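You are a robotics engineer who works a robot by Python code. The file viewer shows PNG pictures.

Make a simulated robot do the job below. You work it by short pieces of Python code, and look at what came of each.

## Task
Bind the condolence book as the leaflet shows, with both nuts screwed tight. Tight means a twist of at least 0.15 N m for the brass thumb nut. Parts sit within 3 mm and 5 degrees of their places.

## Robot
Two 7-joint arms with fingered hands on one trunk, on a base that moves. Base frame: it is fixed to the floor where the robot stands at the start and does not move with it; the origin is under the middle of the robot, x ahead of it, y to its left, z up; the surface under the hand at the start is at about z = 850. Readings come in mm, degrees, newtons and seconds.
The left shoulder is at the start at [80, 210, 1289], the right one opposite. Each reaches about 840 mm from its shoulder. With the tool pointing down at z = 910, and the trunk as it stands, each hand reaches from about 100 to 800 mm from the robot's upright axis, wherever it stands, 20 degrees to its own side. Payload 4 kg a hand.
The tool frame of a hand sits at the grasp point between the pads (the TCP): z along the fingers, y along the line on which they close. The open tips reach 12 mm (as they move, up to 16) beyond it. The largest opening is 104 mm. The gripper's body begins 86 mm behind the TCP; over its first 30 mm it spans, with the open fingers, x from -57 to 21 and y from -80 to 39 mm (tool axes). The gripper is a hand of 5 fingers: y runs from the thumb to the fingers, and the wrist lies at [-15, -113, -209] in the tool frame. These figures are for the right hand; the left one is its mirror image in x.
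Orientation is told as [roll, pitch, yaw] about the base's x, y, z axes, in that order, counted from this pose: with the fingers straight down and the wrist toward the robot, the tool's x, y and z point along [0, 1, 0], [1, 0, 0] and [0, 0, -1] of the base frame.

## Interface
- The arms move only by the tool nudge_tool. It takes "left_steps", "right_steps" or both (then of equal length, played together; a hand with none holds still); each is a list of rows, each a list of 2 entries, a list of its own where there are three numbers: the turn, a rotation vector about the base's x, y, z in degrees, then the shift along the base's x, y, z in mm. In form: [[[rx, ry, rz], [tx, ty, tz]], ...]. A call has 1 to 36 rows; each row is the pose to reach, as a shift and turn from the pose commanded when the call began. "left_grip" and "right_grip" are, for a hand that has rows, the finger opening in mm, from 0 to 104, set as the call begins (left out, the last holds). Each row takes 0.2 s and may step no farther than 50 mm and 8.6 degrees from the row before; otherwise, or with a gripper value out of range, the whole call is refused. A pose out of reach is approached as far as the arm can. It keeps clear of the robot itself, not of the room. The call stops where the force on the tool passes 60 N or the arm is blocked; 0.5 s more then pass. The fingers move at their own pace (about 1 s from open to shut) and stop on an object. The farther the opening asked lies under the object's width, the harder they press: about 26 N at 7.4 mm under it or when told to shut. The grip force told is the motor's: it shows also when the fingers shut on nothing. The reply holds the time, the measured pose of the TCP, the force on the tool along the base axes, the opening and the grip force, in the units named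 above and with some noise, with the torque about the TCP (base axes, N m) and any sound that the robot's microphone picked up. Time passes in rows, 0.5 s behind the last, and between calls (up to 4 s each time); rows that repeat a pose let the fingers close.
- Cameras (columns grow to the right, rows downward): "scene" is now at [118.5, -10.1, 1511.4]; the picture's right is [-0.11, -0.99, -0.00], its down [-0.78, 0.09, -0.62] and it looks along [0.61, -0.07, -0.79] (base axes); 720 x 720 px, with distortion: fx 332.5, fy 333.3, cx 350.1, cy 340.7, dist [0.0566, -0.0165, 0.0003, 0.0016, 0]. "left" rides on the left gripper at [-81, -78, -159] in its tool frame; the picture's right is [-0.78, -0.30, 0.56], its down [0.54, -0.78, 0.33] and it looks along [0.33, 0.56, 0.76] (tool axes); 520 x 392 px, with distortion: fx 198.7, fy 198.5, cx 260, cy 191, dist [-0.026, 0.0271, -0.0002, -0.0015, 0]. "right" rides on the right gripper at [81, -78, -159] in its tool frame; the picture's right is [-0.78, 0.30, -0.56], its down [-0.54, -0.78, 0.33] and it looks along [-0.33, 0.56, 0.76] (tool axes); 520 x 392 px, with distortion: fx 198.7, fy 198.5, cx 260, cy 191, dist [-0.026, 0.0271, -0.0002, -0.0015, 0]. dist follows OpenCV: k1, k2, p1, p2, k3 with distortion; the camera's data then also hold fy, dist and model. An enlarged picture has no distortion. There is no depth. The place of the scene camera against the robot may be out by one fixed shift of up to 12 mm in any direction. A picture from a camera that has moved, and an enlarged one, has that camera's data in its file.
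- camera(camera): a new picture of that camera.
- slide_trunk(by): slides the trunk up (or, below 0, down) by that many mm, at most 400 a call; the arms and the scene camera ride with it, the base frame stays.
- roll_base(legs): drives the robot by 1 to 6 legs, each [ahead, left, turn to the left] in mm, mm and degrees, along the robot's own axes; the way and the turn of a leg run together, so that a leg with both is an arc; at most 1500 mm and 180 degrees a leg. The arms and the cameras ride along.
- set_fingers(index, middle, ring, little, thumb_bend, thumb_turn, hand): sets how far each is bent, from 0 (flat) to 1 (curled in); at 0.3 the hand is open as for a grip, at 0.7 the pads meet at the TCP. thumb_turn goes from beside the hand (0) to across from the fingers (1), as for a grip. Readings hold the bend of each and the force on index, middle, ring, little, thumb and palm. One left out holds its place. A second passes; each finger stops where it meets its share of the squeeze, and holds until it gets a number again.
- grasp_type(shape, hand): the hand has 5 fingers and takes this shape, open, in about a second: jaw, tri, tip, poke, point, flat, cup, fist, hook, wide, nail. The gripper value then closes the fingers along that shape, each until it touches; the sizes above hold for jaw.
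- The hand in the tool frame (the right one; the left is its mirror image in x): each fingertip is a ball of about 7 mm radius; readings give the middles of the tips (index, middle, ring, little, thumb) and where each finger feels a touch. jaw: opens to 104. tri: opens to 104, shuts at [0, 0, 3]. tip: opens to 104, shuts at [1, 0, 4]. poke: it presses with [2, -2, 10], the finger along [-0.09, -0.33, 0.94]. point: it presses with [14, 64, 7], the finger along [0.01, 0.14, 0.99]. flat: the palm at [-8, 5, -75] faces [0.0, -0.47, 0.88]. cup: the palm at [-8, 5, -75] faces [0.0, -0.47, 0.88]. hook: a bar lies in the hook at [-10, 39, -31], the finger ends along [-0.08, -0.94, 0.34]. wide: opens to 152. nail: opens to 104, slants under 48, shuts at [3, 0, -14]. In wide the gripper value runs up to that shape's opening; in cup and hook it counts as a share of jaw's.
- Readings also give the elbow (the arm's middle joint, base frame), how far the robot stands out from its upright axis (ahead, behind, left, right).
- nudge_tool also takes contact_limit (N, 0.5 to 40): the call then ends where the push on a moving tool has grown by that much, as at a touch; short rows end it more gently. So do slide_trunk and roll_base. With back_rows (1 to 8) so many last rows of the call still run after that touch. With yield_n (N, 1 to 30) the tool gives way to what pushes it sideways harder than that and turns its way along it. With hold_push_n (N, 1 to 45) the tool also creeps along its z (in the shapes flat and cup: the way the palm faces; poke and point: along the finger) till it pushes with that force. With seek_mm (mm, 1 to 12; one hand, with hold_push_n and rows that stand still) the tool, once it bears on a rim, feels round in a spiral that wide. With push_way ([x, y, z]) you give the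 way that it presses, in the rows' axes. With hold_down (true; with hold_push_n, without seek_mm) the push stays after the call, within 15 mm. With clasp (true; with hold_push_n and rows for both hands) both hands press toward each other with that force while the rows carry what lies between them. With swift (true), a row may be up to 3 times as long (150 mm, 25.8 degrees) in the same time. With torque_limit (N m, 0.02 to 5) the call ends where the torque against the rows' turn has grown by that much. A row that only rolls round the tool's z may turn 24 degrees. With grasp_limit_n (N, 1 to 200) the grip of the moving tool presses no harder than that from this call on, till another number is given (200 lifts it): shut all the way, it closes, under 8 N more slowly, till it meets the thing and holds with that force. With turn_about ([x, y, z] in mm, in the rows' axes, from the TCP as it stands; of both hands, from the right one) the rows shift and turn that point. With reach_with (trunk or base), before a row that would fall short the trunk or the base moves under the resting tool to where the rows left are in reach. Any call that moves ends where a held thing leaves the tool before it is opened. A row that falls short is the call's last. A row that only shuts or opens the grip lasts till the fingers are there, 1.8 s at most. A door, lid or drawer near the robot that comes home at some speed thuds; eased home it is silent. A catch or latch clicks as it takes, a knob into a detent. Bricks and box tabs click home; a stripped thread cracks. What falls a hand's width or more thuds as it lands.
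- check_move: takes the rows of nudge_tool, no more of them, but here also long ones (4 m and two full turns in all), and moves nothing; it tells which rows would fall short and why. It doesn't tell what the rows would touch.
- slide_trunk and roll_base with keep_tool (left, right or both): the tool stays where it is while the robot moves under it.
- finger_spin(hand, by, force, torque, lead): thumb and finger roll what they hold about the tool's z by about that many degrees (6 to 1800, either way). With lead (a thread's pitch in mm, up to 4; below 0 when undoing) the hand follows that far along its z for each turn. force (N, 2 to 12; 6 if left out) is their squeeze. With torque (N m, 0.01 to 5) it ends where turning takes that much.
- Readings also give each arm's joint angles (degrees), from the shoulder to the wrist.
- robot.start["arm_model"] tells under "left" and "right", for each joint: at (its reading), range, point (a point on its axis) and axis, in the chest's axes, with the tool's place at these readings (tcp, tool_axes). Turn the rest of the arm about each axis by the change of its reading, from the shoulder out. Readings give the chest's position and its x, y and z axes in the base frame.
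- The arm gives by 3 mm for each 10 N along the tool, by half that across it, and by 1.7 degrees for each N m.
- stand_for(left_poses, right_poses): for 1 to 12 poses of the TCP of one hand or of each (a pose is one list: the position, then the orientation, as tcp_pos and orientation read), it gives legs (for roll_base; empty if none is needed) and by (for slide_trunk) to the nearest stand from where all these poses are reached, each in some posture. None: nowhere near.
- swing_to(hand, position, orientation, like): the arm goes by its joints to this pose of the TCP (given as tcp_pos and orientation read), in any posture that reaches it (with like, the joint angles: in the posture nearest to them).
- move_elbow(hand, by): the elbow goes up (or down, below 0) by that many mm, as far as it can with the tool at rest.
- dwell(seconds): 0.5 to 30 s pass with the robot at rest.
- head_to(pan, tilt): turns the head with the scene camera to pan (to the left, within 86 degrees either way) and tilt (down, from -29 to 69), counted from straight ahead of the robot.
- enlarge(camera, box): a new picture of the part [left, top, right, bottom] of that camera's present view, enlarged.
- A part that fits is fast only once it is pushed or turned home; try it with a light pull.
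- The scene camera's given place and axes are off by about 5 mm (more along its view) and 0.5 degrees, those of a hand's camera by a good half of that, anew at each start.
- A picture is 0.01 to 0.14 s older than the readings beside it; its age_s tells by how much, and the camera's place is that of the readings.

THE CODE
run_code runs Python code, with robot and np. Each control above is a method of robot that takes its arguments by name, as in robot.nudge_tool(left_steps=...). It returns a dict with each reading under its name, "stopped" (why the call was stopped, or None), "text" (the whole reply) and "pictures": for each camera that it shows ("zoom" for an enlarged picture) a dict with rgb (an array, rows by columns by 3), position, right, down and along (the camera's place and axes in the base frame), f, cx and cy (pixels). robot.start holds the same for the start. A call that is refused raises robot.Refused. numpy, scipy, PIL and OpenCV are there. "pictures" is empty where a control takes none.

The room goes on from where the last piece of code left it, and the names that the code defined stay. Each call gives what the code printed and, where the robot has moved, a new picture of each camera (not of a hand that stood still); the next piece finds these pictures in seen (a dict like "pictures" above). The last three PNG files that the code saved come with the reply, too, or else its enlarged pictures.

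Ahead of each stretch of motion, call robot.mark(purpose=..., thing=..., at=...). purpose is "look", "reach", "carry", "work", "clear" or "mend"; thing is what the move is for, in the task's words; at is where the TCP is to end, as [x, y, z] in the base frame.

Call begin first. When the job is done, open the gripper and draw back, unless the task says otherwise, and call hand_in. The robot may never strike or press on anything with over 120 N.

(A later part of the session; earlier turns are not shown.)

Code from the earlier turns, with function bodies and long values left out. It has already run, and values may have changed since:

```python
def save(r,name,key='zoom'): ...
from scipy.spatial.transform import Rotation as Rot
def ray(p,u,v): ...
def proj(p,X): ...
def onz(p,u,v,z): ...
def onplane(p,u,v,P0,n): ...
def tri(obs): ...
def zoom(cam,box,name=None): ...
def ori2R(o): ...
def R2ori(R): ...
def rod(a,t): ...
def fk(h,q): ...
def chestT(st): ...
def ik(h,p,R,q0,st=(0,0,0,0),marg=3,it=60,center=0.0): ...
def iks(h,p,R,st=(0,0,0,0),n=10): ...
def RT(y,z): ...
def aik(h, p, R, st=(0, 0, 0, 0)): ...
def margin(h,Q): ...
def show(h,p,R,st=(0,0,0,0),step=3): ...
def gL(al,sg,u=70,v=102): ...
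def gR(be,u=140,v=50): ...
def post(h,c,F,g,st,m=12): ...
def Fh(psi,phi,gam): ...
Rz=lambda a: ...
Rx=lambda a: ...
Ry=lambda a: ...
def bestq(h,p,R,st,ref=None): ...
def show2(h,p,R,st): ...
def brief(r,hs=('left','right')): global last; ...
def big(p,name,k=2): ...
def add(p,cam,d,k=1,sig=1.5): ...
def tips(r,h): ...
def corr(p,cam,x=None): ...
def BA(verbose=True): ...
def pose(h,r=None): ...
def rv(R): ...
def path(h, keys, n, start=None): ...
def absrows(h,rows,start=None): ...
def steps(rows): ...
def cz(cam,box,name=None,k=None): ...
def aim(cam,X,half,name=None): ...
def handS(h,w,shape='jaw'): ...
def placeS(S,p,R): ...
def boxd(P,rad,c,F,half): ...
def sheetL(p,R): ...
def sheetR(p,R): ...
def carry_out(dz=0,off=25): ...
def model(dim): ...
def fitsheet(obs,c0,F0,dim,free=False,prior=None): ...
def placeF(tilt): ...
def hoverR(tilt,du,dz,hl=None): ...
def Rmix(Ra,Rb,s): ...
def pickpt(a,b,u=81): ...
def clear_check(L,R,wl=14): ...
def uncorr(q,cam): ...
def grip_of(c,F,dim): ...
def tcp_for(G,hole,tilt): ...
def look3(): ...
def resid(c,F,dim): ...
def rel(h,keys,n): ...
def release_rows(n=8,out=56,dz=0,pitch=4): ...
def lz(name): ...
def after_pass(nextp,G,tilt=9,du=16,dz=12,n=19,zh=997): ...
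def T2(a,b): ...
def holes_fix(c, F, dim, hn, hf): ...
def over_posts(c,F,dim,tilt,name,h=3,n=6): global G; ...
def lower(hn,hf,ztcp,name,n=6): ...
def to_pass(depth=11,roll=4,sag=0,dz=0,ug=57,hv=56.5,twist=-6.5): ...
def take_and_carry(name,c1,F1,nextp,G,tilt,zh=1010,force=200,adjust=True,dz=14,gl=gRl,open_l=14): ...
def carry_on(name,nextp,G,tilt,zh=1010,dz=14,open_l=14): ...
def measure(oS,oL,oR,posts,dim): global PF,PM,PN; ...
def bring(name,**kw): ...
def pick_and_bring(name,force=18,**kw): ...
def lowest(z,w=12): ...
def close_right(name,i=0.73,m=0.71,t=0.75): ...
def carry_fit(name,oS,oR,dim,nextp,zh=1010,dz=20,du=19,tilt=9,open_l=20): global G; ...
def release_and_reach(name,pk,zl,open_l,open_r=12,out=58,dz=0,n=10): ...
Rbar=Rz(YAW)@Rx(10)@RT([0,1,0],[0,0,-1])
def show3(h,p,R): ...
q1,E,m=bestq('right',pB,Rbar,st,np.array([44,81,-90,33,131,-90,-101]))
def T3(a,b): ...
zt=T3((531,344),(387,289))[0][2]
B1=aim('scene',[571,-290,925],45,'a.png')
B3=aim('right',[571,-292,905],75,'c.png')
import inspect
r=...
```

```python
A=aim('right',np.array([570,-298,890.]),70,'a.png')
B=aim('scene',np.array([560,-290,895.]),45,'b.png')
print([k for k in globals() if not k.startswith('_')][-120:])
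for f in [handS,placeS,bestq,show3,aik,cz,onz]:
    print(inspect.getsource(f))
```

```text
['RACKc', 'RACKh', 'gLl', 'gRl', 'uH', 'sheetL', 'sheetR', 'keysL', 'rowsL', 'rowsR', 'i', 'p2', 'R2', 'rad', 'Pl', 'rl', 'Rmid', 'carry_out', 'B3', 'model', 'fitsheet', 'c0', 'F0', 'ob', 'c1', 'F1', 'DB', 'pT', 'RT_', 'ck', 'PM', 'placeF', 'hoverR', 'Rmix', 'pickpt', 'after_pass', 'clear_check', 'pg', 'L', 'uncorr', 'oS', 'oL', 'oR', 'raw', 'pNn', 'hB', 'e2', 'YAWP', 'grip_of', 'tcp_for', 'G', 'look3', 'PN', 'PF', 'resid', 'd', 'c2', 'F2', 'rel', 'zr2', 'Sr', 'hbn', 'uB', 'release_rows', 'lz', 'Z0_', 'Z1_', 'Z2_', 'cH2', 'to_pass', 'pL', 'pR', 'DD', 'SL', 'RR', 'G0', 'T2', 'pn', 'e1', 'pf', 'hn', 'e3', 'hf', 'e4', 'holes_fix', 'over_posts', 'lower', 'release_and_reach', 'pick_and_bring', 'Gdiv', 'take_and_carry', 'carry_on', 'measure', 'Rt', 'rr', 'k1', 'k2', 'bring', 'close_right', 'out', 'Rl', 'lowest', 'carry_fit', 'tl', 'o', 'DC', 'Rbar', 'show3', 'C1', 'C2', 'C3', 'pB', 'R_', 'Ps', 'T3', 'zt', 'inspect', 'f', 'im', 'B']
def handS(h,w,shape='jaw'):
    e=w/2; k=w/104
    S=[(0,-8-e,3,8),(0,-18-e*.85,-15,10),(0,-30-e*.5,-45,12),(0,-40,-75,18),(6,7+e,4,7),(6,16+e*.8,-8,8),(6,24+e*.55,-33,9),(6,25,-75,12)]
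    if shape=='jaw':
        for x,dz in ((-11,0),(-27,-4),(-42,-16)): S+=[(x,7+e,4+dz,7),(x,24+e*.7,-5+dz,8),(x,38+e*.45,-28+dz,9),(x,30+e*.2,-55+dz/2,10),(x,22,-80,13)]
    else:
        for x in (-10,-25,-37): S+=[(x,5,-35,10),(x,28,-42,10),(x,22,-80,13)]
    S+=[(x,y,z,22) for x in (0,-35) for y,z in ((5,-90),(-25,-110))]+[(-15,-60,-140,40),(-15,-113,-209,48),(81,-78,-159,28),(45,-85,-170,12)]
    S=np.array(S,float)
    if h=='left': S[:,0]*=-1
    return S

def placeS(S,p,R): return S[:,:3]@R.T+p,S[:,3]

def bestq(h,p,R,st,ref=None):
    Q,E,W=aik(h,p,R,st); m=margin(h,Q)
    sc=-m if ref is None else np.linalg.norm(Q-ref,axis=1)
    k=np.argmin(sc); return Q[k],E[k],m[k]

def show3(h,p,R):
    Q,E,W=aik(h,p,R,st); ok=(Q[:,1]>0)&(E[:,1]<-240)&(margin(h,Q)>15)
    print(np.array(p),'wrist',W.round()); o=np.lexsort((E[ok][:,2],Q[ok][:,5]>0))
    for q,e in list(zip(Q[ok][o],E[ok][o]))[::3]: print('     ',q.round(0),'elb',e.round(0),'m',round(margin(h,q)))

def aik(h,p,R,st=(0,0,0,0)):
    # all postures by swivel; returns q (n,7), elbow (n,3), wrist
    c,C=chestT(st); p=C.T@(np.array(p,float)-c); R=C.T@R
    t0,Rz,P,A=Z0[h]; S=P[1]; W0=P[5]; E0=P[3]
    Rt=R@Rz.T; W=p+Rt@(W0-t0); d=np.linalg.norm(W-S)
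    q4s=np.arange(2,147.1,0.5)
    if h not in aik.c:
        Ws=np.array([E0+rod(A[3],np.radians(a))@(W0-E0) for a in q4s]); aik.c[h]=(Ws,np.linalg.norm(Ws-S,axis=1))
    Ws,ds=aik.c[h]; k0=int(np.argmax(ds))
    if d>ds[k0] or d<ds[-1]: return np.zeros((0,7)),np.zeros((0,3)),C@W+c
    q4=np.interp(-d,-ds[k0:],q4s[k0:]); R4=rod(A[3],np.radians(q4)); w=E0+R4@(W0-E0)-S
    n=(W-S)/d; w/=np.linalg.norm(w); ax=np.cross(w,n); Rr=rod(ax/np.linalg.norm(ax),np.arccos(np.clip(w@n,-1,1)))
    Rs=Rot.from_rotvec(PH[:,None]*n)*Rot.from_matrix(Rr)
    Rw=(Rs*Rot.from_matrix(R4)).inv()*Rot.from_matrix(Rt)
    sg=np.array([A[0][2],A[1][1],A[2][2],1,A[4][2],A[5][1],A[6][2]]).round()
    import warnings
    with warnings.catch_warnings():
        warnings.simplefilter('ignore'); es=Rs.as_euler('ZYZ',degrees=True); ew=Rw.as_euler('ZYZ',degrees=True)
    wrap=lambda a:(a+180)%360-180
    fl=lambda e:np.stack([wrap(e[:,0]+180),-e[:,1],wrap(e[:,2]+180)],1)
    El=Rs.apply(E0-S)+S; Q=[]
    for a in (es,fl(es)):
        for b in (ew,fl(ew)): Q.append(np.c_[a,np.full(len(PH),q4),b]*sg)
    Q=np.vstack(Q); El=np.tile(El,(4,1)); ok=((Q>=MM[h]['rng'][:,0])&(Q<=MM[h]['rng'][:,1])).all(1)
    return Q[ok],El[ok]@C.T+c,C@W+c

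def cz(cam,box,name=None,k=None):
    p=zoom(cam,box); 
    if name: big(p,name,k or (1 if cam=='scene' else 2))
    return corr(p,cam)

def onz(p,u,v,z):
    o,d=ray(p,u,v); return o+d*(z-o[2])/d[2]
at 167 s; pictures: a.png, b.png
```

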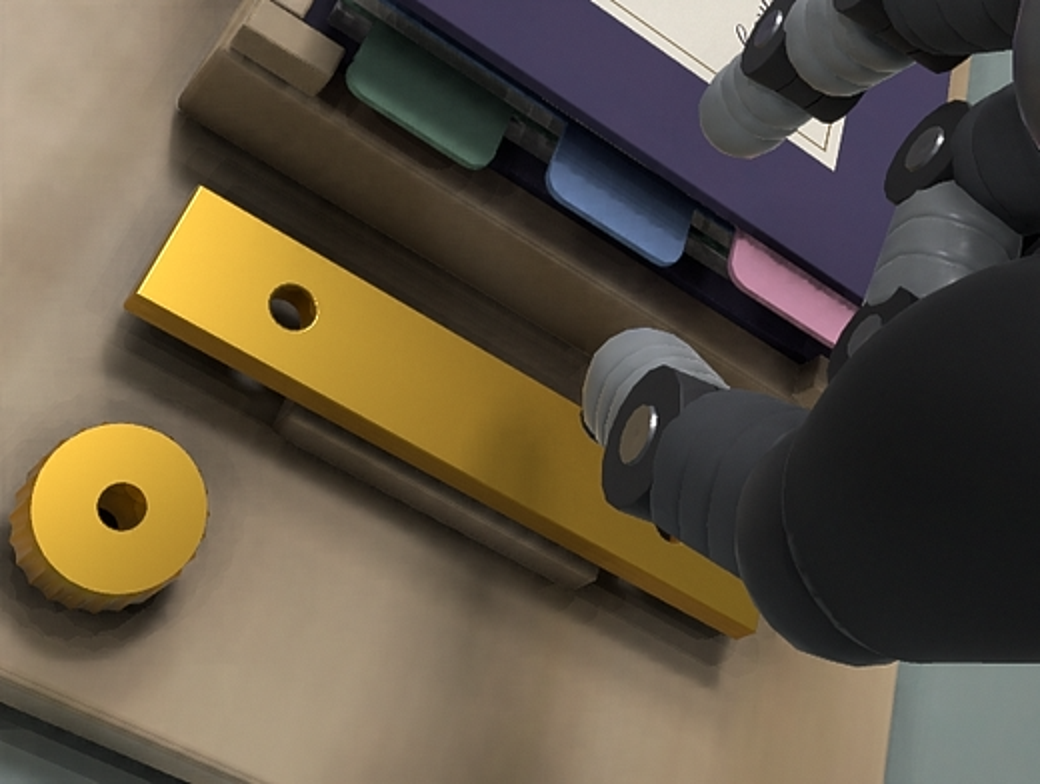

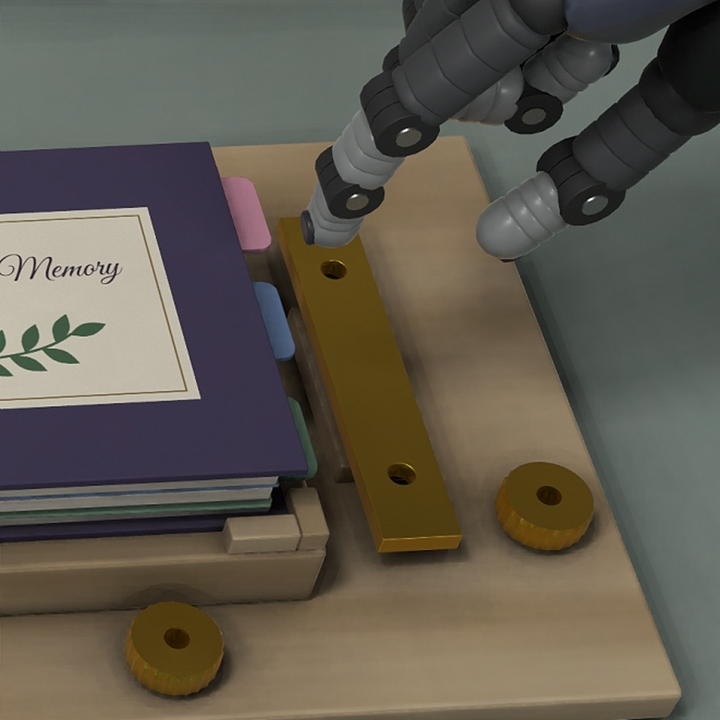

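```python
h2=lambda u,v:(u/2-.25,v/2-.25)
print('DIP pin',tri([(B,357,202),(A,*h2(768,28))]))
print('thumb IP pin',tri([(B,594,204),(A,*h2(638,435))]))
print('idx tip',tri([(B,332,223),(A,*h2(742,115))]))
print('thumb tip',tri([(B,503,232),(A,*h2(640,385))]))
print(tips(last,'right'))
for uv in [(357,202),(408,137)]:
    o,d=ray(B,*uv); print(uv,o+d*(561-o[0])/d[0])
print('bar near-left corner',tri([(B,379,538),(A,*h2(201,186))]))
print('bar near-right corner',tri([(B,461,535),(A,*h2(135,292))]))
print('hole near',tri([(B,401,473),(A,*h2(294,307))]))
print('nut2 hole',tri([(B,549,494),(A,*h2(122,506))]))
print('stop top near-right',tri([(B,327,516),(A,*h2(233,35))]))
print('jig bottom near right',tri([(B,312,596),(A,*h2(182,104))]))
print('blue tab near corner',tri([(B,294,355),(A,*h2(549,185))]))
print('blue tab far corner',tri([(B,274,286),(A,*h2(675,264))]))
print('pedestal right near top', onz(A,*h2(287,402),874), 'right near bottom', onz(A,*h2(276,436),864), onz(A,*h2(578,588),864))
print('pedestal left near bottom', onz(B,338,481,864))
```

```text
DIP pin (array([ 559.7, -272.1,  960.3]), [0.2, 0.2])
thumb IP pin (array([ 556.5, -335.3,  955.2]), [0.4, 0.4])
idx tip (array([ 568.2, -272.1,  943.6]), [0.3, 0.3])
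thumb tip (array([ 564.2, -318.5,  938.8]), [0.3, 0.3])
[[ 568.3 -270.5  944.6]
 [ 580.1 -329.1  985.3]
 [ 595.7 -335.2  992.9]
 [ 607.6 -337.9  999.9]
 [ 564.6 -317.8  939.4]]
(357, 202) [ 561.  -272.7  959.2]
(408, 137) [ 561.  -280.3  981.5]
bar near-left corner (array([ 512.5, -283.9,  878.2]), [0.1, 0.1])
bar near-right corner (array([ 510.7, -305.7,  878.9]), [0.1, 0.1])
hole near (array([ 533. , -296.2,  879.1]), [0.0, 0.0])
nut2 hole (array([ 522.2, -334.7,  877.9]), [0.1, 0.1])
stop top near-right (array([ 506.8, -265.5,  894.3]), [2.8, 2.8])
jig bottom near right (array([ 504.3, -264.9,  867.1]), [0.8, 0.8])
blue tab near corner (array([ 558.7, -268.4,  902.4]), [0.1, 0.1])
blue tab far corner (array([ 584.3, -270.1,  902.7]), [0.3, 0.3])
pedestal right near top [ 538.9 -308.5  874. ] right near bottom [ 541.9 -309.5  864. ] [ 600.9 -311.6  864. ]
pedestal left near bottom [ 543.4 -285.3  864. ]
at 167 s; pictures: none, as the robot has not moved
```

```python
Rb2=Rz(5.0)@Rbar
print(R2ori(Rb2))
it=np.array([6.0,46.3,3.7])
pG=np.array([571.4,-278.2,0])-Rb2@it; pG[2]=875.4
print(pG, pG+Rb2@it, pG+Rb2@np.array([6.9,-1.3,.7]))
rows=path('right',[(5,pG+[0,-2.5,32],Rb2),(9,pG+[0,-1.8,12],Rb2),(13,pG,Rb2)],13)
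print(robot.check_move(right_steps=rows)['text'])
robot.mark(purpose='reach',thing='brass bar',at=pG.round(1).tolist())
r=robot.nudge_tool(right_steps=rows,contact_limit=4); brief(r,['right'])
print(tips(r,'right')[[0,4]])
A=aim('right',np.array([570,-298,885.]),60,'a.png')
B=aim('scene',np.array([565,-295,885.]),35,'b.png')
```

```text
[  0.  -10.   91.7]
[ 578.8 -324.2  875.4] [ 571.4 -278.2  879.8] [ 571.9 -325.6  874.5]
every row is in reach
right fingertips at the last pose, as now bent (base frame): [[571.0, -278.0, 879.0], [587.0, -336.0, 921.0], [604.0, -340.0, 928.0], [616.0, -342.0, 935.0], [571.0, -325.0, 874.0]]
t 171.7 stopped: None
  right [ 577.5 -326.   875. ] [  0.  -10.   91.8] F [ 0.1  0.6 -0.2] T [0.03, 0.02, 0.01] w 31.3 g 0.1 ff [0.0, 0.0, 0.0, 0.0, 0.0, 0.0] 
      q [  30.   75.  -89.    5.  130.  -98. -119.] elb [ 321. -373. 1140.]
  >> right joints allow a turn about the tool's z of: [80.0, 0.0]
[[ 569.6 -281.6  879.5]
 [ 570.6 -327.4  874.1]]
at 172 s; pictures: scene, right, a.png, b.png
```

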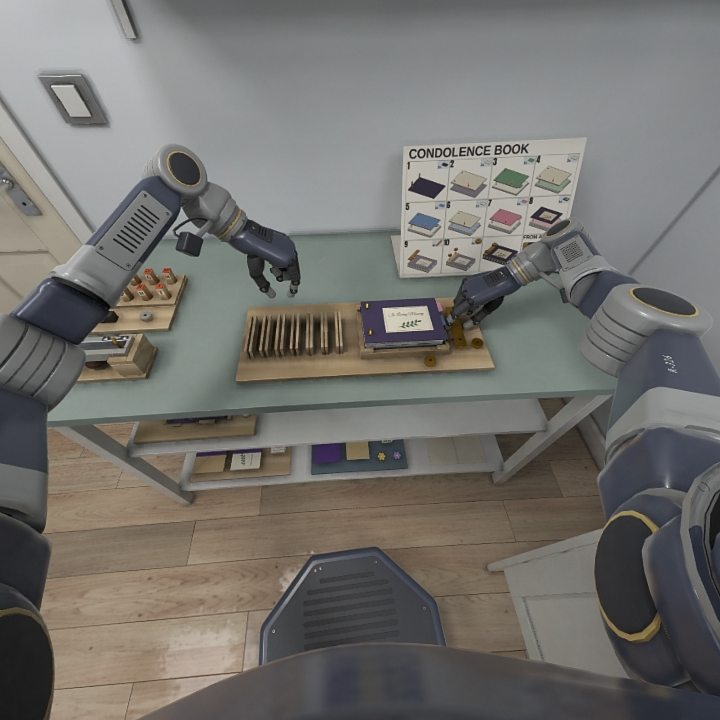

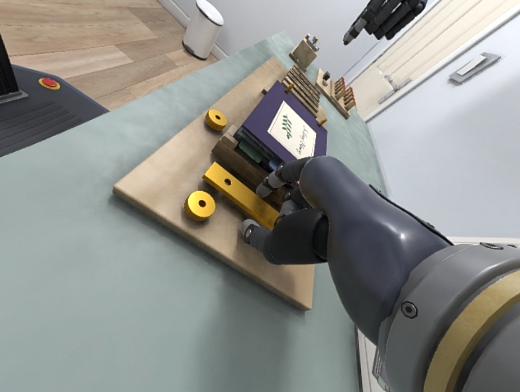

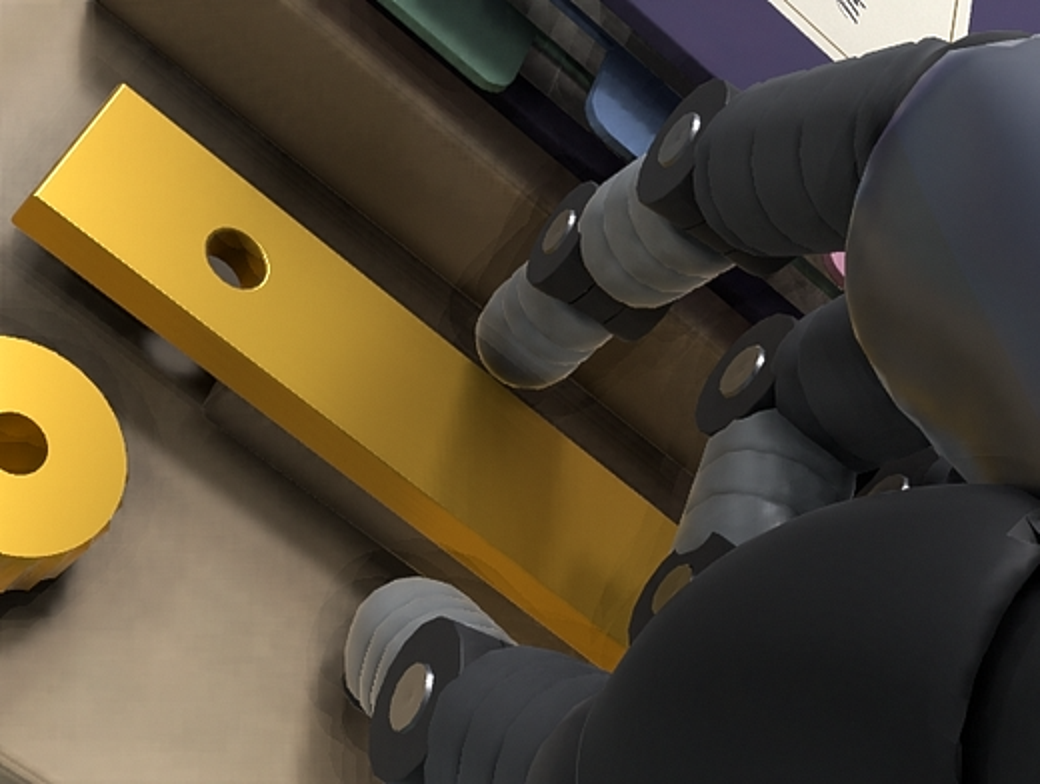

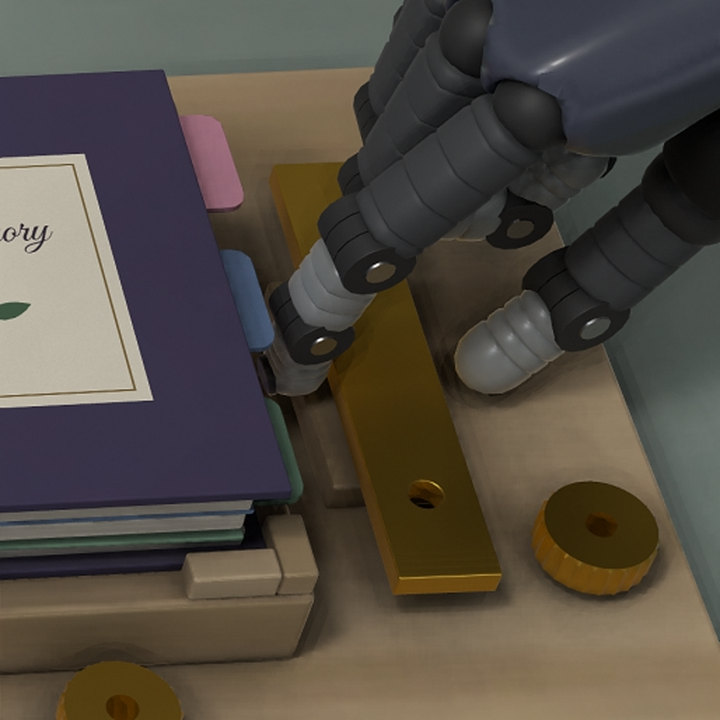

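```python
print('bar near-left corner',tri([(B,399,579),(A,*h2(124,85))]))
print('bar near-right corner',tri([(B,501,575),(A,*h2(36,195))]))
print('hole near',tri([(B,426,494),(A,*h2(238,258))]))
print('far left', onz(B,275,163,878.7))
print('left edge', onz(A,*h2(676,520),878.7),'right edge',onz(A,*h2(625,648),878.7))
print('idx tip',tri([(B,298,364),(A,*h2(530,335))]))
print('thumb tip',tri([(B,488,361),(A,*h2(418,648))]))
print(last['right_fingertips'],last['right_bend'])
```

```text
bar near-left corner (array([ 513.5, -287.5,  877.4]), [0.6, 0.6])
bar near-right corner (array([ 511.9, -308.9,  877.8]), [0.7, 0.7])
hole near (array([ 534. , -299.9,  878.3]), [0.3, 0.3])
far left [ 631.9 -295.7  878.7]
left edge [ 598.6 -293.6  878.7] right edge [ 595.2 -315.4  878.7]
idx tip (array([ 571.2, -282.9,  879.5]), [0.1, 0.1])
thumb tip (array([ 572. , -327.6,  873.9]), [0.1, 0.1])
[[6.5, 44.7, 3.3], [-9.1, -3.7, -46.3], [-25.0, -7.5, -54.7], [-37.0, -8.3, -62.0], [6.9, -1.3, 0.7]] [0.41, 0.93, 0.95, 0.96, 0.75, 0.99]
at 172 s; pictures: none, as the robot has not moved
```

```python
robot.mark(purpose='reach',thing='brass bar',at=last['right_tcp_pos'])
r=robot.set_fingers(index=0.52,thumb_bend=0.80,hand='right'); brief(r,['right'])
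print(r['right_fingertips'],r['right_bend']); print(tips(r,'right')[[0,4]])
print([l for l in r['text'].split('\n') if 'touch' in l])
A=aim('right',np.array([565,-302,880.]),65,'a.png')
B=aim('scene',np.array([565,-295,885.]),35,'b.png')
```

```text
t 173.0 stopped: None
  right [ 577.4 -323.5  876.9] [ -0.1 -10.3  91.8] F [-0.3  1.5  4.1] T [0.18, 0.06, 0.01] w 6.8 g 6.9 ff [7.0, 0.0, 0.1, 0.1, 5.9, 0.0] 
      q [  30.   75.  -89.    5.  130.  -98. -119.] elb [ 320. -372. 1140.]
[[7.2, 33.9, 4.3], [-9.4, -1.4, -48.5], [-25.0, -7.5, -54.7], [-37.0, -8.3, -62.0], [1.7, 19.6, -10.9]] [0.49, 0.93, 0.95, 0.96, 0.85, 1.0]
[[ 569.1 -289.6  878.7]
 [ 575.1 -306.2  891.1]]
['right_touch: [[8.2, 32.2, 7.6], -, -, -, [3.4, 20.2, -3.8]]']
at 173 s; pictures: scene, right, a.png, b.png
```

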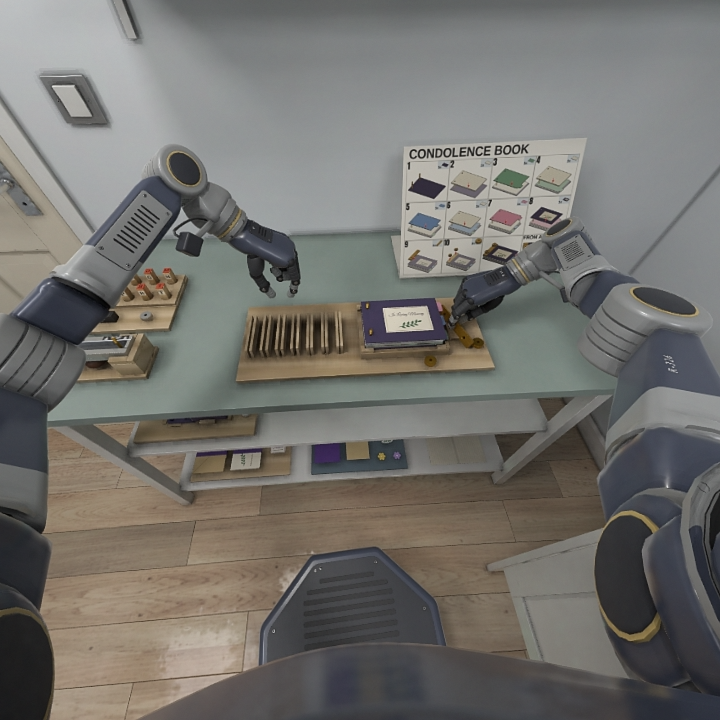

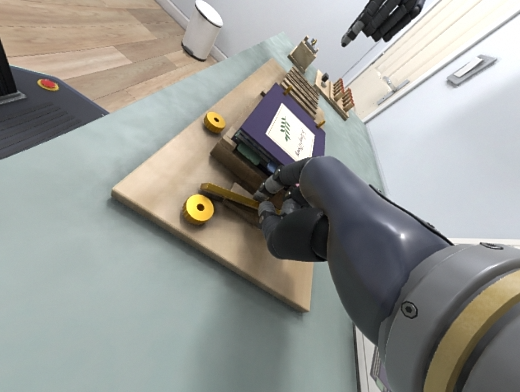

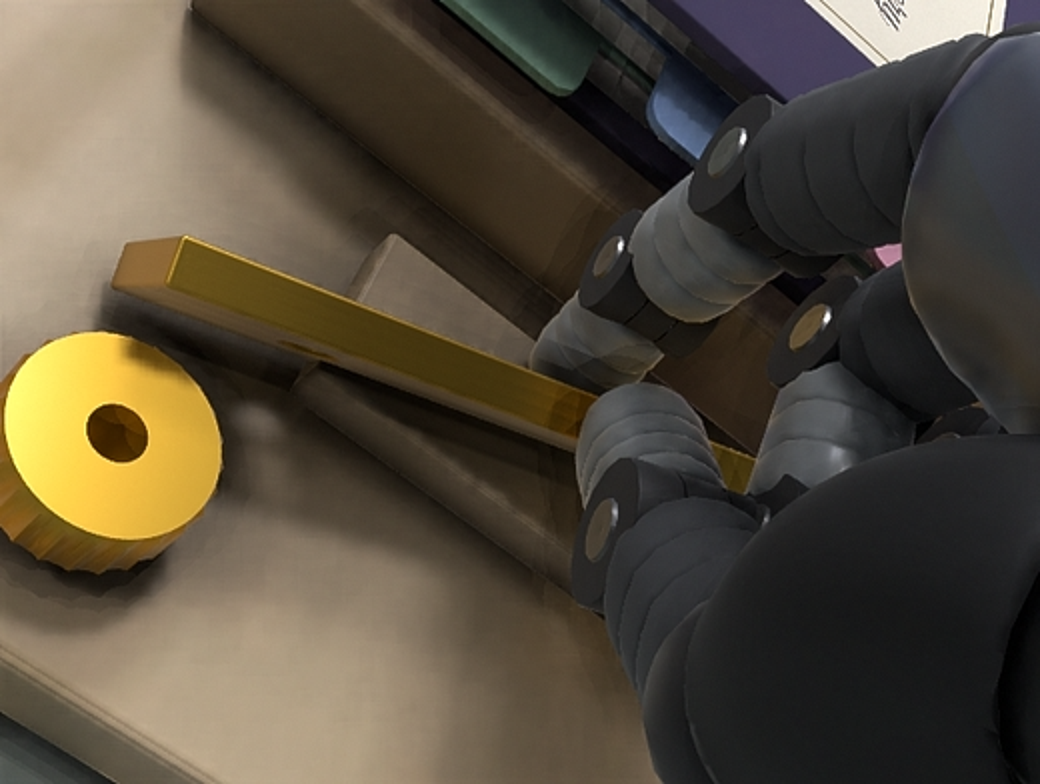

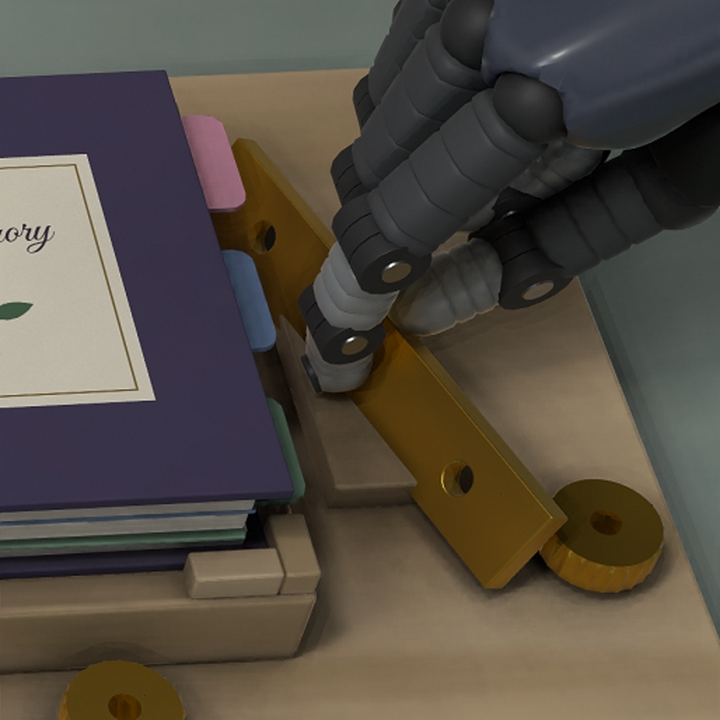

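```python
from scipy.optimize import least_squares
pts={'TR':((554,519),(186,236)),'BR':((567,520),(168,287)),'TL':((488,588),(126,243)),'BL':((501,587),(112,286))}
for k,(a,b) in pts.items(): print(k,tri([(B,*a),(A,*h2(*b))]))
def barpts(x,loc): return np.array(loc)@Rot.from_euler('xyz',x[3:6],degrees=True).as_matrix().T+x[:3]
Lb,Wb,Tb=119.5,21.8,5.0
def res(x):
    Tb=x[6]
    loc={'TR':(-Lb/2,-Wb/2,Tb/2),'BR':(-Lb/2,-Wb/2,-Tb/2),'TL':(-Lb/2,Wb/2,Tb/2),'BL':(-Lb/2,Wb/2,-Tb/2)}
    o=[]
    for k,(a,b) in pts.items():
        X=barpts(x,loc[k]); o+=list(proj(B,X)[0]-a)+list((proj(A,X)[0]-h2(*b)))
    for l,a in [((Lb/2,-Wb/2,Tb/2),(237,140)),((Lb/2,-Wb/2,-Tb/2),(250,140)),((38,0,Tb/2),(262,237)),((-38,0,Tb/2),(457,479))]:
        o+=list(proj(B,barpts(x,l))[0]-a)
    e0=proj(A,barpts(x,(-Lb/2,-Wb/2,Tb/2)))[0]; e1=proj(A,barpts(x,(Lb/2,-Wb/2,Tb/2)))[0]; d=(e1-e0)/np.linalg.norm(e1-e0)
    for q in [(598,394),(756,458)]:
        w=np.array(h2(*q))-e0; o.append(d[0]*w[1]-d[1]*w[0])
    return np.array(o)
s=least_squares(res,[570,-303,885,-50,0,15,5]); print(s.x.round(1),np.abs(s.fun).round(1))
xb=s.x
for l in [(-Lb/2,Wb/2,-2.5),(0,Wb/2,-2.5),(Lb/2,Wb/2,-2.5),(0,Wb/2,2.5),(-Lb/2,-Wb/2,-2.5),(0,-Wb/2,-2.5),(0,-Wb/2,2.5),(Lb/2,-Wb/2,-2.5),(Lb/2,Wb/2,2.5)]: print(l,barpts(xb,l).round(1))
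Rbb=Rot.from_euler('xyz',xb[3:6],degrees=True).as_matrix()
p,R=pose('right')
for n,t in [('idx ball',[7.2,33.9,4.3]),('th ball',[1.7,19.6,-10.9]),('idx touch',[8.2,32.2,7.6]),('th touch',[3.4,20.2,-3.8])]:
    X=p+R@np.array(t)+[0.5,-1,-.5]; print(n,X.round(1),(Rbb.T@(X-xb[:3])).round(1))
print('ped near-left top',tri([(B,332,488),(A,*h2(394,234))]),'near-right top',onz(A,*h2(318,366),874),'far-left',onz(B,281,318,874))
print('nut2',tri([(B,606,522),(A,*h2(118,433))]))
L_=aim('left',np.array([570,-298,890.]),30,'c.png')
```

```text
TR (array([ 517.9, -318.7,  888.1]), [0.9, 0.9])
BR (array([ 519.5, -323.1,  885. ]), [0.8, 0.8])
TL (array([ 514.7, -308.7,  869.5]), [0.8, 0.8])
BL (array([ 516.4, -312.9,  866.9]), [0.6, 0.6])
[ 574.2 -298.5  877.4  -60.8    0.1   16.9    5.2] [2.  4.1 4.4 0.  0.5 4.4 3.7 2.  3.  2.1 3.8 0.4 1.4 0.7 4.4 0.1 0.8 1.9 0.8 0.2 1.8 0.5 0.4 2.1 1.7 0.2]
(-59.75, 10.9, -2.5) [ 516.1 -312.9  866.7]
(0, 10.9, -2.5) [ 573.2 -295.5  866.6]
(59.75, 10.9, -2.5) [ 630.4 -278.1  866.5]
(0, 10.9, 2.5) [ 572.  -291.4  869.1]
(-59.75, -10.9, -2.5) [ 519.2 -323.1  885.7]
(0, -10.9, -2.5) [ 576.3 -305.7  885.7]
(0, -10.9, 2.5) [ 575.1 -301.5  888.1]
(59.75, -10.9, -2.5) [ 633.5 -288.3  885.6]
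(59.75, 10.9, 2.5) [ 629.1 -274.   869. ]
idx ball [ 569.6 -290.6  878.2] [-2.   3.6  8.2]
th ball [ 575.6 -307.2  890.6] [ -1.1 -15.9  -1.2]
idx touch [ 568.7 -291.7  874.7] [-3.3  6.3  5.7]
th touch [ 573.9 -305.4  883.7] [-2.3 -8.8 -2.6]
ped near-left top (array([ 543.3, -283.3,  871. ]), [0.3, 0.3]) near-right top [ 541.2 -311.3  874. ] far-left [ 589.4 -285.1  874. ]
nut2 (array([ 523.9, -335.8,  876.6]), [0.6, 0.6])
at 173 s; pictures: c.png
```

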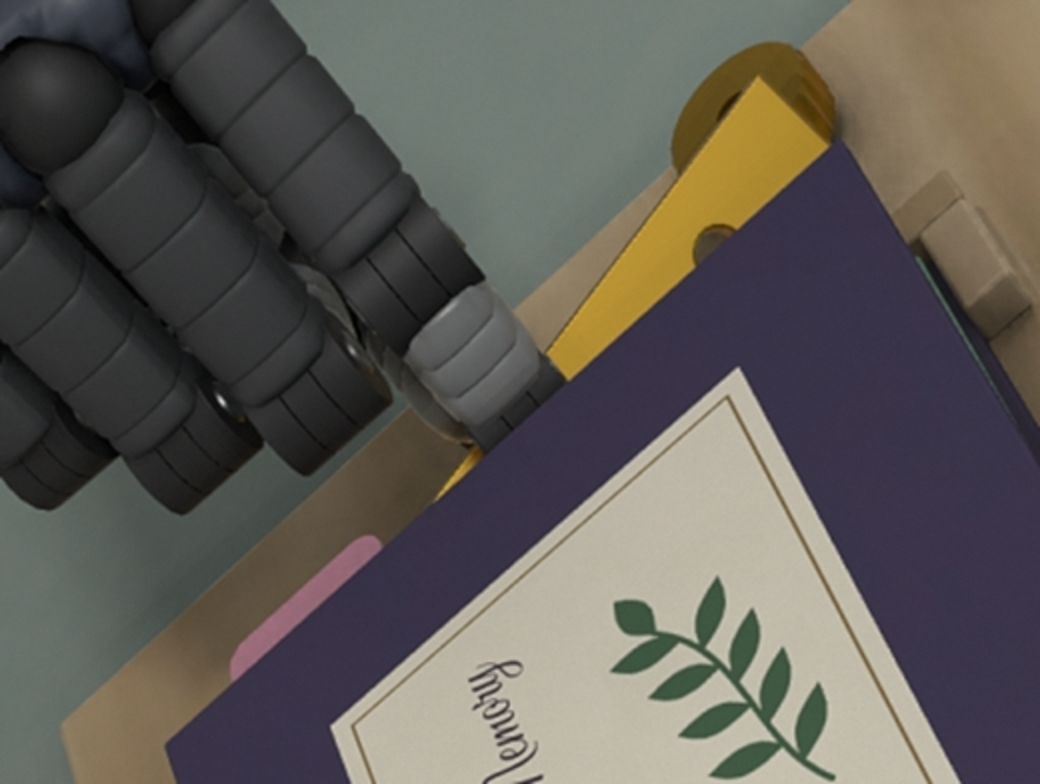

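```python
robot.mark(purpose='mend',thing='brass bar',at=last['right_tcp_pos'])
r=robot.set_fingers(thumb_bend=0.745,hand='right'); brief(r,['right'])
print(r['right_fingertips'],r['right_bend']); print(tips(r,'right')[[0,4]])
print([l for l in r['text'].split('\n') if 'touch' in l])
A=aim('right',np.array([565,-302,880.]),65,'a.png')
B=aim('scene',np.array([565,-295,885.]),35,'b.png')
```

```text
t 174.3 stopped: None
  right [ 578.4 -325.7  876.4] [ -0.1 -10.3  91.7] F [ 1.2 -1.5  3.2] T [0.17, 0.04, 0.04] w 19.7 g 4.2 ff [6.7, 0.0, 0.1, 0.1, 1.9, 0.1] 
      q [  30.   75.  -89.    5.  130.  -98. -119.] elb [ 320. -372. 1140.]
[[7.3, 35.0, 4.1], [-8.4, -1.8, -47.0], [-25.0, -7.5, -54.7], [-37.0, -8.3, -62.0], [-2.5, 1.9, -1.2]] [0.48, 0.93, 0.95, 0.96, 0.76, 1.0]
[[ 570.1 -290.8  878.6]
 [ 580.8 -324.   877.9]]
['right_touch: [[8.6, 34.2, 9.5], -, -, -, [-2.3, 9.5, 0.1]]']
at 174 s; pictures: scene, right, a.png, b.png
```

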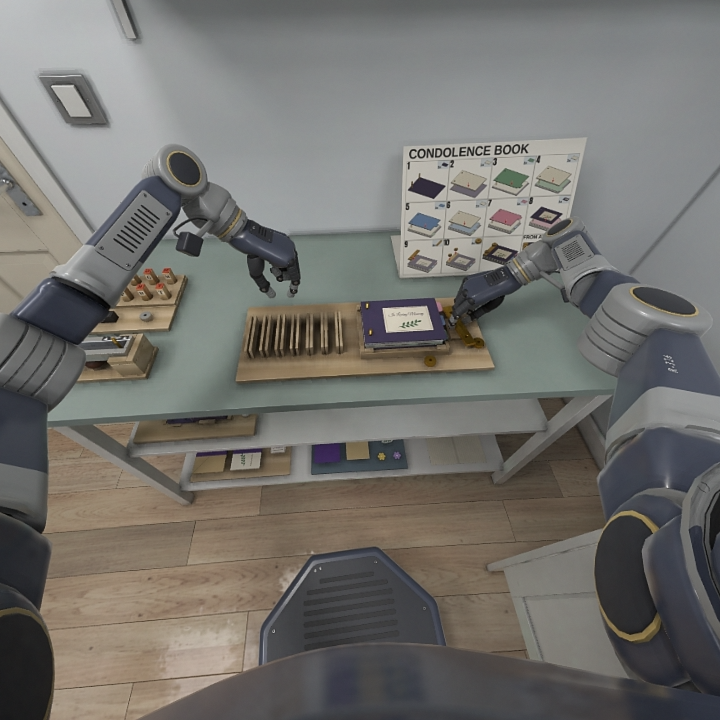

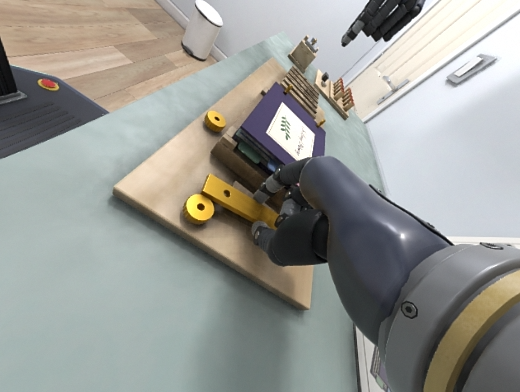

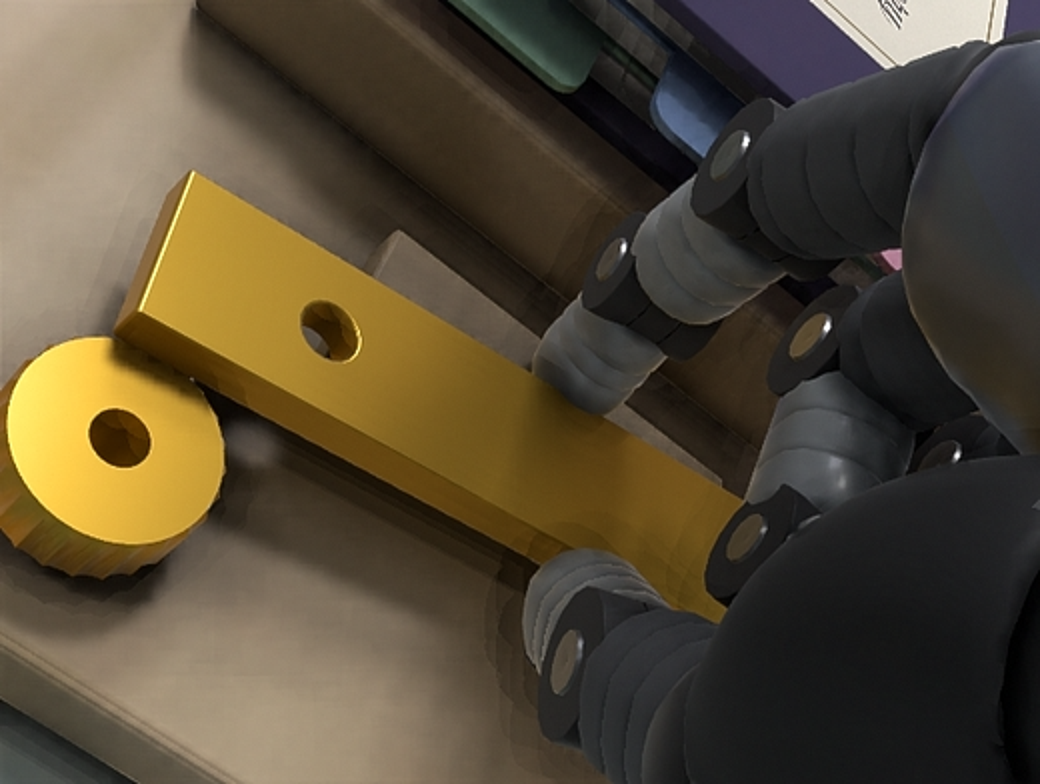

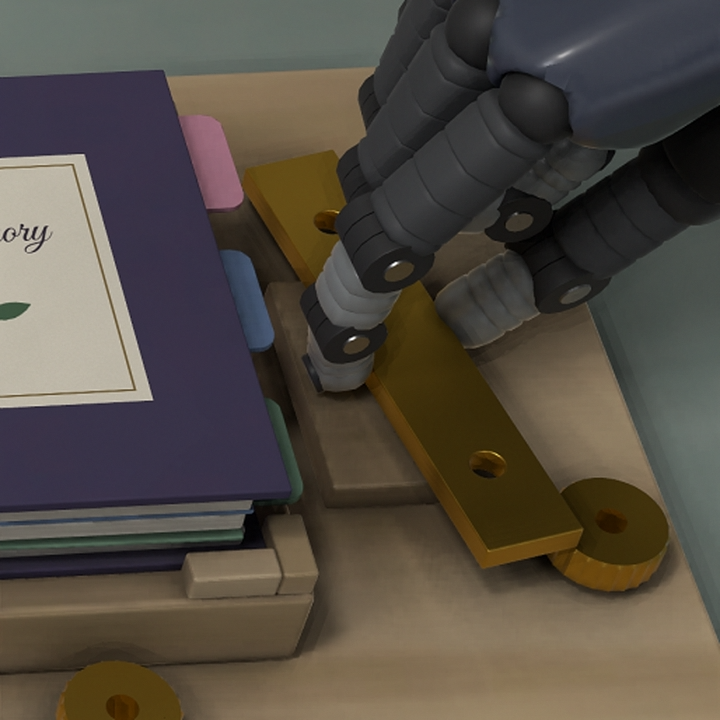

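```python
def fitbar(obs,x0):
    def res(x):
        o=[]
        for p,k,l,uv in obs:
            X=barpts(x,np.array(l)*[Lb/2,Wb/2,Tb/2]); q=np.array(uv)/k-(.25 if k==2 else 0); o+=list(proj(p,X)[0]-q)
        return np.array(o)
    s=least_squares(res,x0); print('bar',s.x.round(1),'res',np.abs(s.fun).round(1)); return s.x
Tb=5.5
hh=38/(Lb/2)
xb=fitbar([(B,1,(-1,1,1),(486,553)),(B,1,(-1,1,-1),(483,567)),(B,1,(-1,-1,1),(582,529)),(B,1,(-1,-1,-1),(579,546)),(B,1,(1,1,1),(248,170)),(B,1,(1,-1,1),(332,151)),(B,1,(-hh,0,1),(488,464)),
 (A,2,(-1,1,1),(193,172)),(A,2,(-1,-1,1),(140,310)),(A,2,(-1,-1,-1),(114,331)),(A,2,(-hh,0,1),(331,330))],[575,-305,877,-5,0,12])
Rbb=Rot.from_euler('xyz',xb[3:6],degrees=True).as_matrix()
for l in [(-1,1,-1),(0,1,-1),(1,1,-1),(0,1,1),(-1,-1,-1),(0,-1,-1),(0,-1,1),(1,-1,-1)]: print(l,barpts(xb,np.array(l)*[Lb/2,Wb/2,Tb/2]).round(1))
p,R=pose('right')
for n,t in [('idx ball',[7.3,35.0,4.1]),('th ball',[-2.5,1.9,-1.2]),('idx touch',[8.6,34.2,9.5]),('th touch',[-2.3,9.5,0.1])]:
    X=p+R@np.array(t)+[0.5,-1,-.5]; print(n,X.round(1),(Rbb.T@(X-xb[:3])).round(1))
print('ped near-left top',tri([(B,331,488),(A,*h2(398,231))]),'far-left',tri([(B,268,283),(A,*h2(721,481))]))
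print('nut2',tri([(B,612,521),(A,*h2(121,437))]))
print('TL-BL',tri([(B,582,529),(A,*h2(140,310))]),tri([(B,579,546),(A,*h2(114,331))]))
```

```text
bar [ 575.4 -308.8  876.6   -3.4    3.2    7.6] res [0.7 3.9 2.6 1.2 0.  4.  2.4 4.2 2.1 0.7 2.  1.  2.4 1.4 4.8 1.7 4.8 0.9 4.2 1.2 3.3 1.1]
(-1, 1, -1) [ 514.7 -306.1  876.6]
(0, 1, -1) [ 573.8 -298.2  873.2]
(1, 1, -1) [ 633.  -290.4  869.8]
(0, 1, 1) [ 574.1 -297.9  878.7]
(-1, -1, -1) [ 517.6 -327.6  877.9]
(0, -1, -1) [ 576.8 -319.8  874.5]
(0, -1, 1) [ 577.  -319.4  880. ]
(1, -1, -1) [ 635.9 -311.9  871.1]
idx ball [ 570.6 -291.8  878.1] [-2.7 17.4  2.4]
th ball [ 581.3 -325.   877.4] [  3.7 -16.8   0. ]
idx touch [ 569.3 -291.6  872.7] [-3.6 18.1 -3.1]
th touch [ 580.9 -317.3  877.5] [ 4.3 -9.1  0.6]
ped near-left top (array([ 543.1, -283.5,  871.3]), [0.5, 0.5]) far-left (array([ 601.8, -286.8,  871.6]), [0.1, 0.1])
nut2 (array([ 523.8, -337.4,  876.9]), [0.8, 0.8])
TL-BL (array([ 518.1, -327. ,  882.9]), [0.8, 0.8]) (array([ 517.4, -327.5,  878. ]), [0.9, 0.9])
at 174 s; pictures: none, as the robot has not moved
```

```python
robot.mark(purpose='mend',thing='brass bar',at=last['right_tcp_pos'])
r=robot.set_fingers(index=0.58,hand='right'); brief(r,['right'])
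print(r['right_fingertips'],r['right_bend']); print(tips(r,'right')[[0,4]])
print([l for l in r['text'].split('\n') if 'touch' in l])
A=aim('right',np.array([565,-302,880.]),65,'a.png')
B=aim('scene',np.array([565,-295,885.]),35,'b.png')
```

```text
t 175.6 stopped: None
  right [ 578.4 -324.8  877.6] [ -0.1 -10.4  91.8] F [-1.   0.5  4.4] T [0.18, 0.06, 0.01] w 18.4 g 6.7 ff [9.5, 0.0, 0.1, 0.0, 4.3, 0.1] 
      q [  30.   75.  -89.    5.  130.  -98. -119.] elb [ 322. -373. 1141.]
[[7.5, 32.5, 5.6], [-8.4, -1.8, -47.0], [-25.0, -7.5, -54.7], [-37.0, -8.3, -62.0], [-2.5, 1.9, -1.2]] [0.49, 0.93, 0.95, 0.96, 0.75, 1.0]
[[ 569.9 -292.1  877.9]
 [ 580.8 -323.1  879.1]]
['right_touch: [[9.4, 32.6, 8.7], -, -, -, [-3.0, 7.9, 0.8]]']
at 176 s; pictures: scene, a.png, b.png
```

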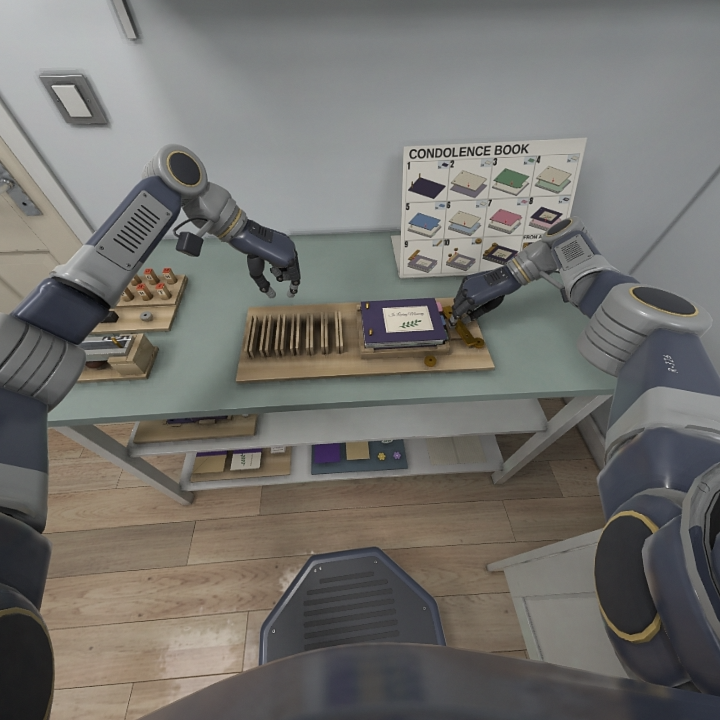

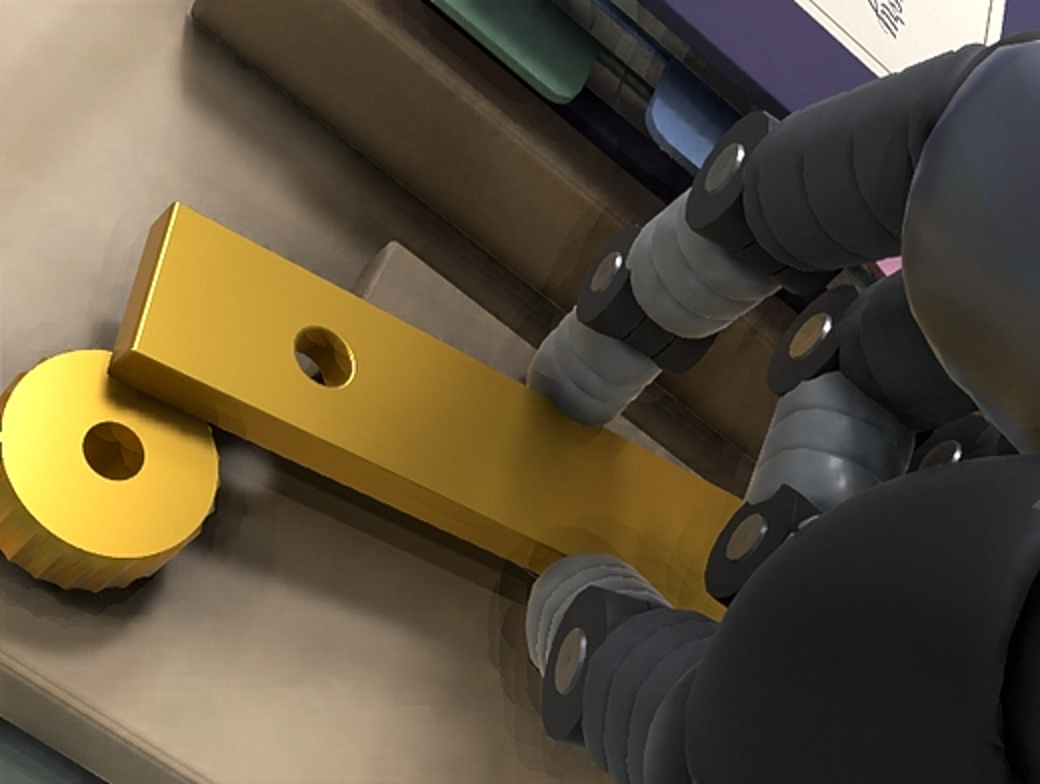

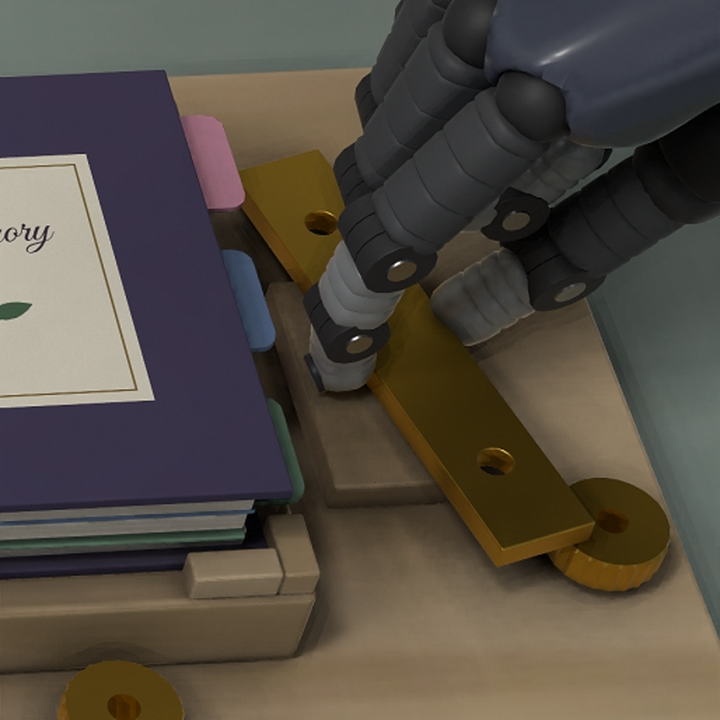

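```python
p,R=pose('right'); Gt=np.array([2.5,17.2,2.2])
G=p+R@Gt
R1=Rz(-13)@R
p1=G+[0,4,14]-R1@Gt
rows=path('right',[(2,p+[0,0,5],R),(6,p1,R1)],6)
robot.mark(purpose='carry',thing='brass bar',at=p1.round(1).tolist())
r=robot.nudge_tool(right_steps=rows); brief(r,['right'])
print(r['right_fingertips'],r['right_bend']); print(tips(r,'right')[[0,4]])
print([l for l in r['text'].split('\n') if 'touch' in l])
A=aim('right',np.array([565,-302,890.]),65,'a.png')
B=aim('scene',np.array([565,-295,890.]),35,'b.png')
```

```text
t 177.3 stopped: None
  right [ 574.8 -319.9  889.7] [  0.1 -10.1  78.6] F [-0.2 -0.1  0.4] T [0.01, -0.02, 0.0] w 3.4 g 0.1 ff [0.0, 0.1, 0.0, 0.1, 0.1, 0.1] 
      q [ 47.  75. -91.  36. 130. -80. -99.] elb [ 264. -434. 1141.]
  >> right joints allow a turn about the tool's z of: [70.0, -20.0]
[[6.3, 23.7, 5.5], [-8.4, -1.8, -47.0], [-25.0, -7.5, -54.7], [-37.0, -8.3, -62.0], [0.1, 7.7, -4.2]] [0.57, 0.93, 0.95, 0.96, 0.78, 1.0]
[[ 573.4 -294.8  888.5]
 [ 576.1 -313.2  895.2]]
[]
at 177 s; pictures: scene, right, a.png, b.png
```

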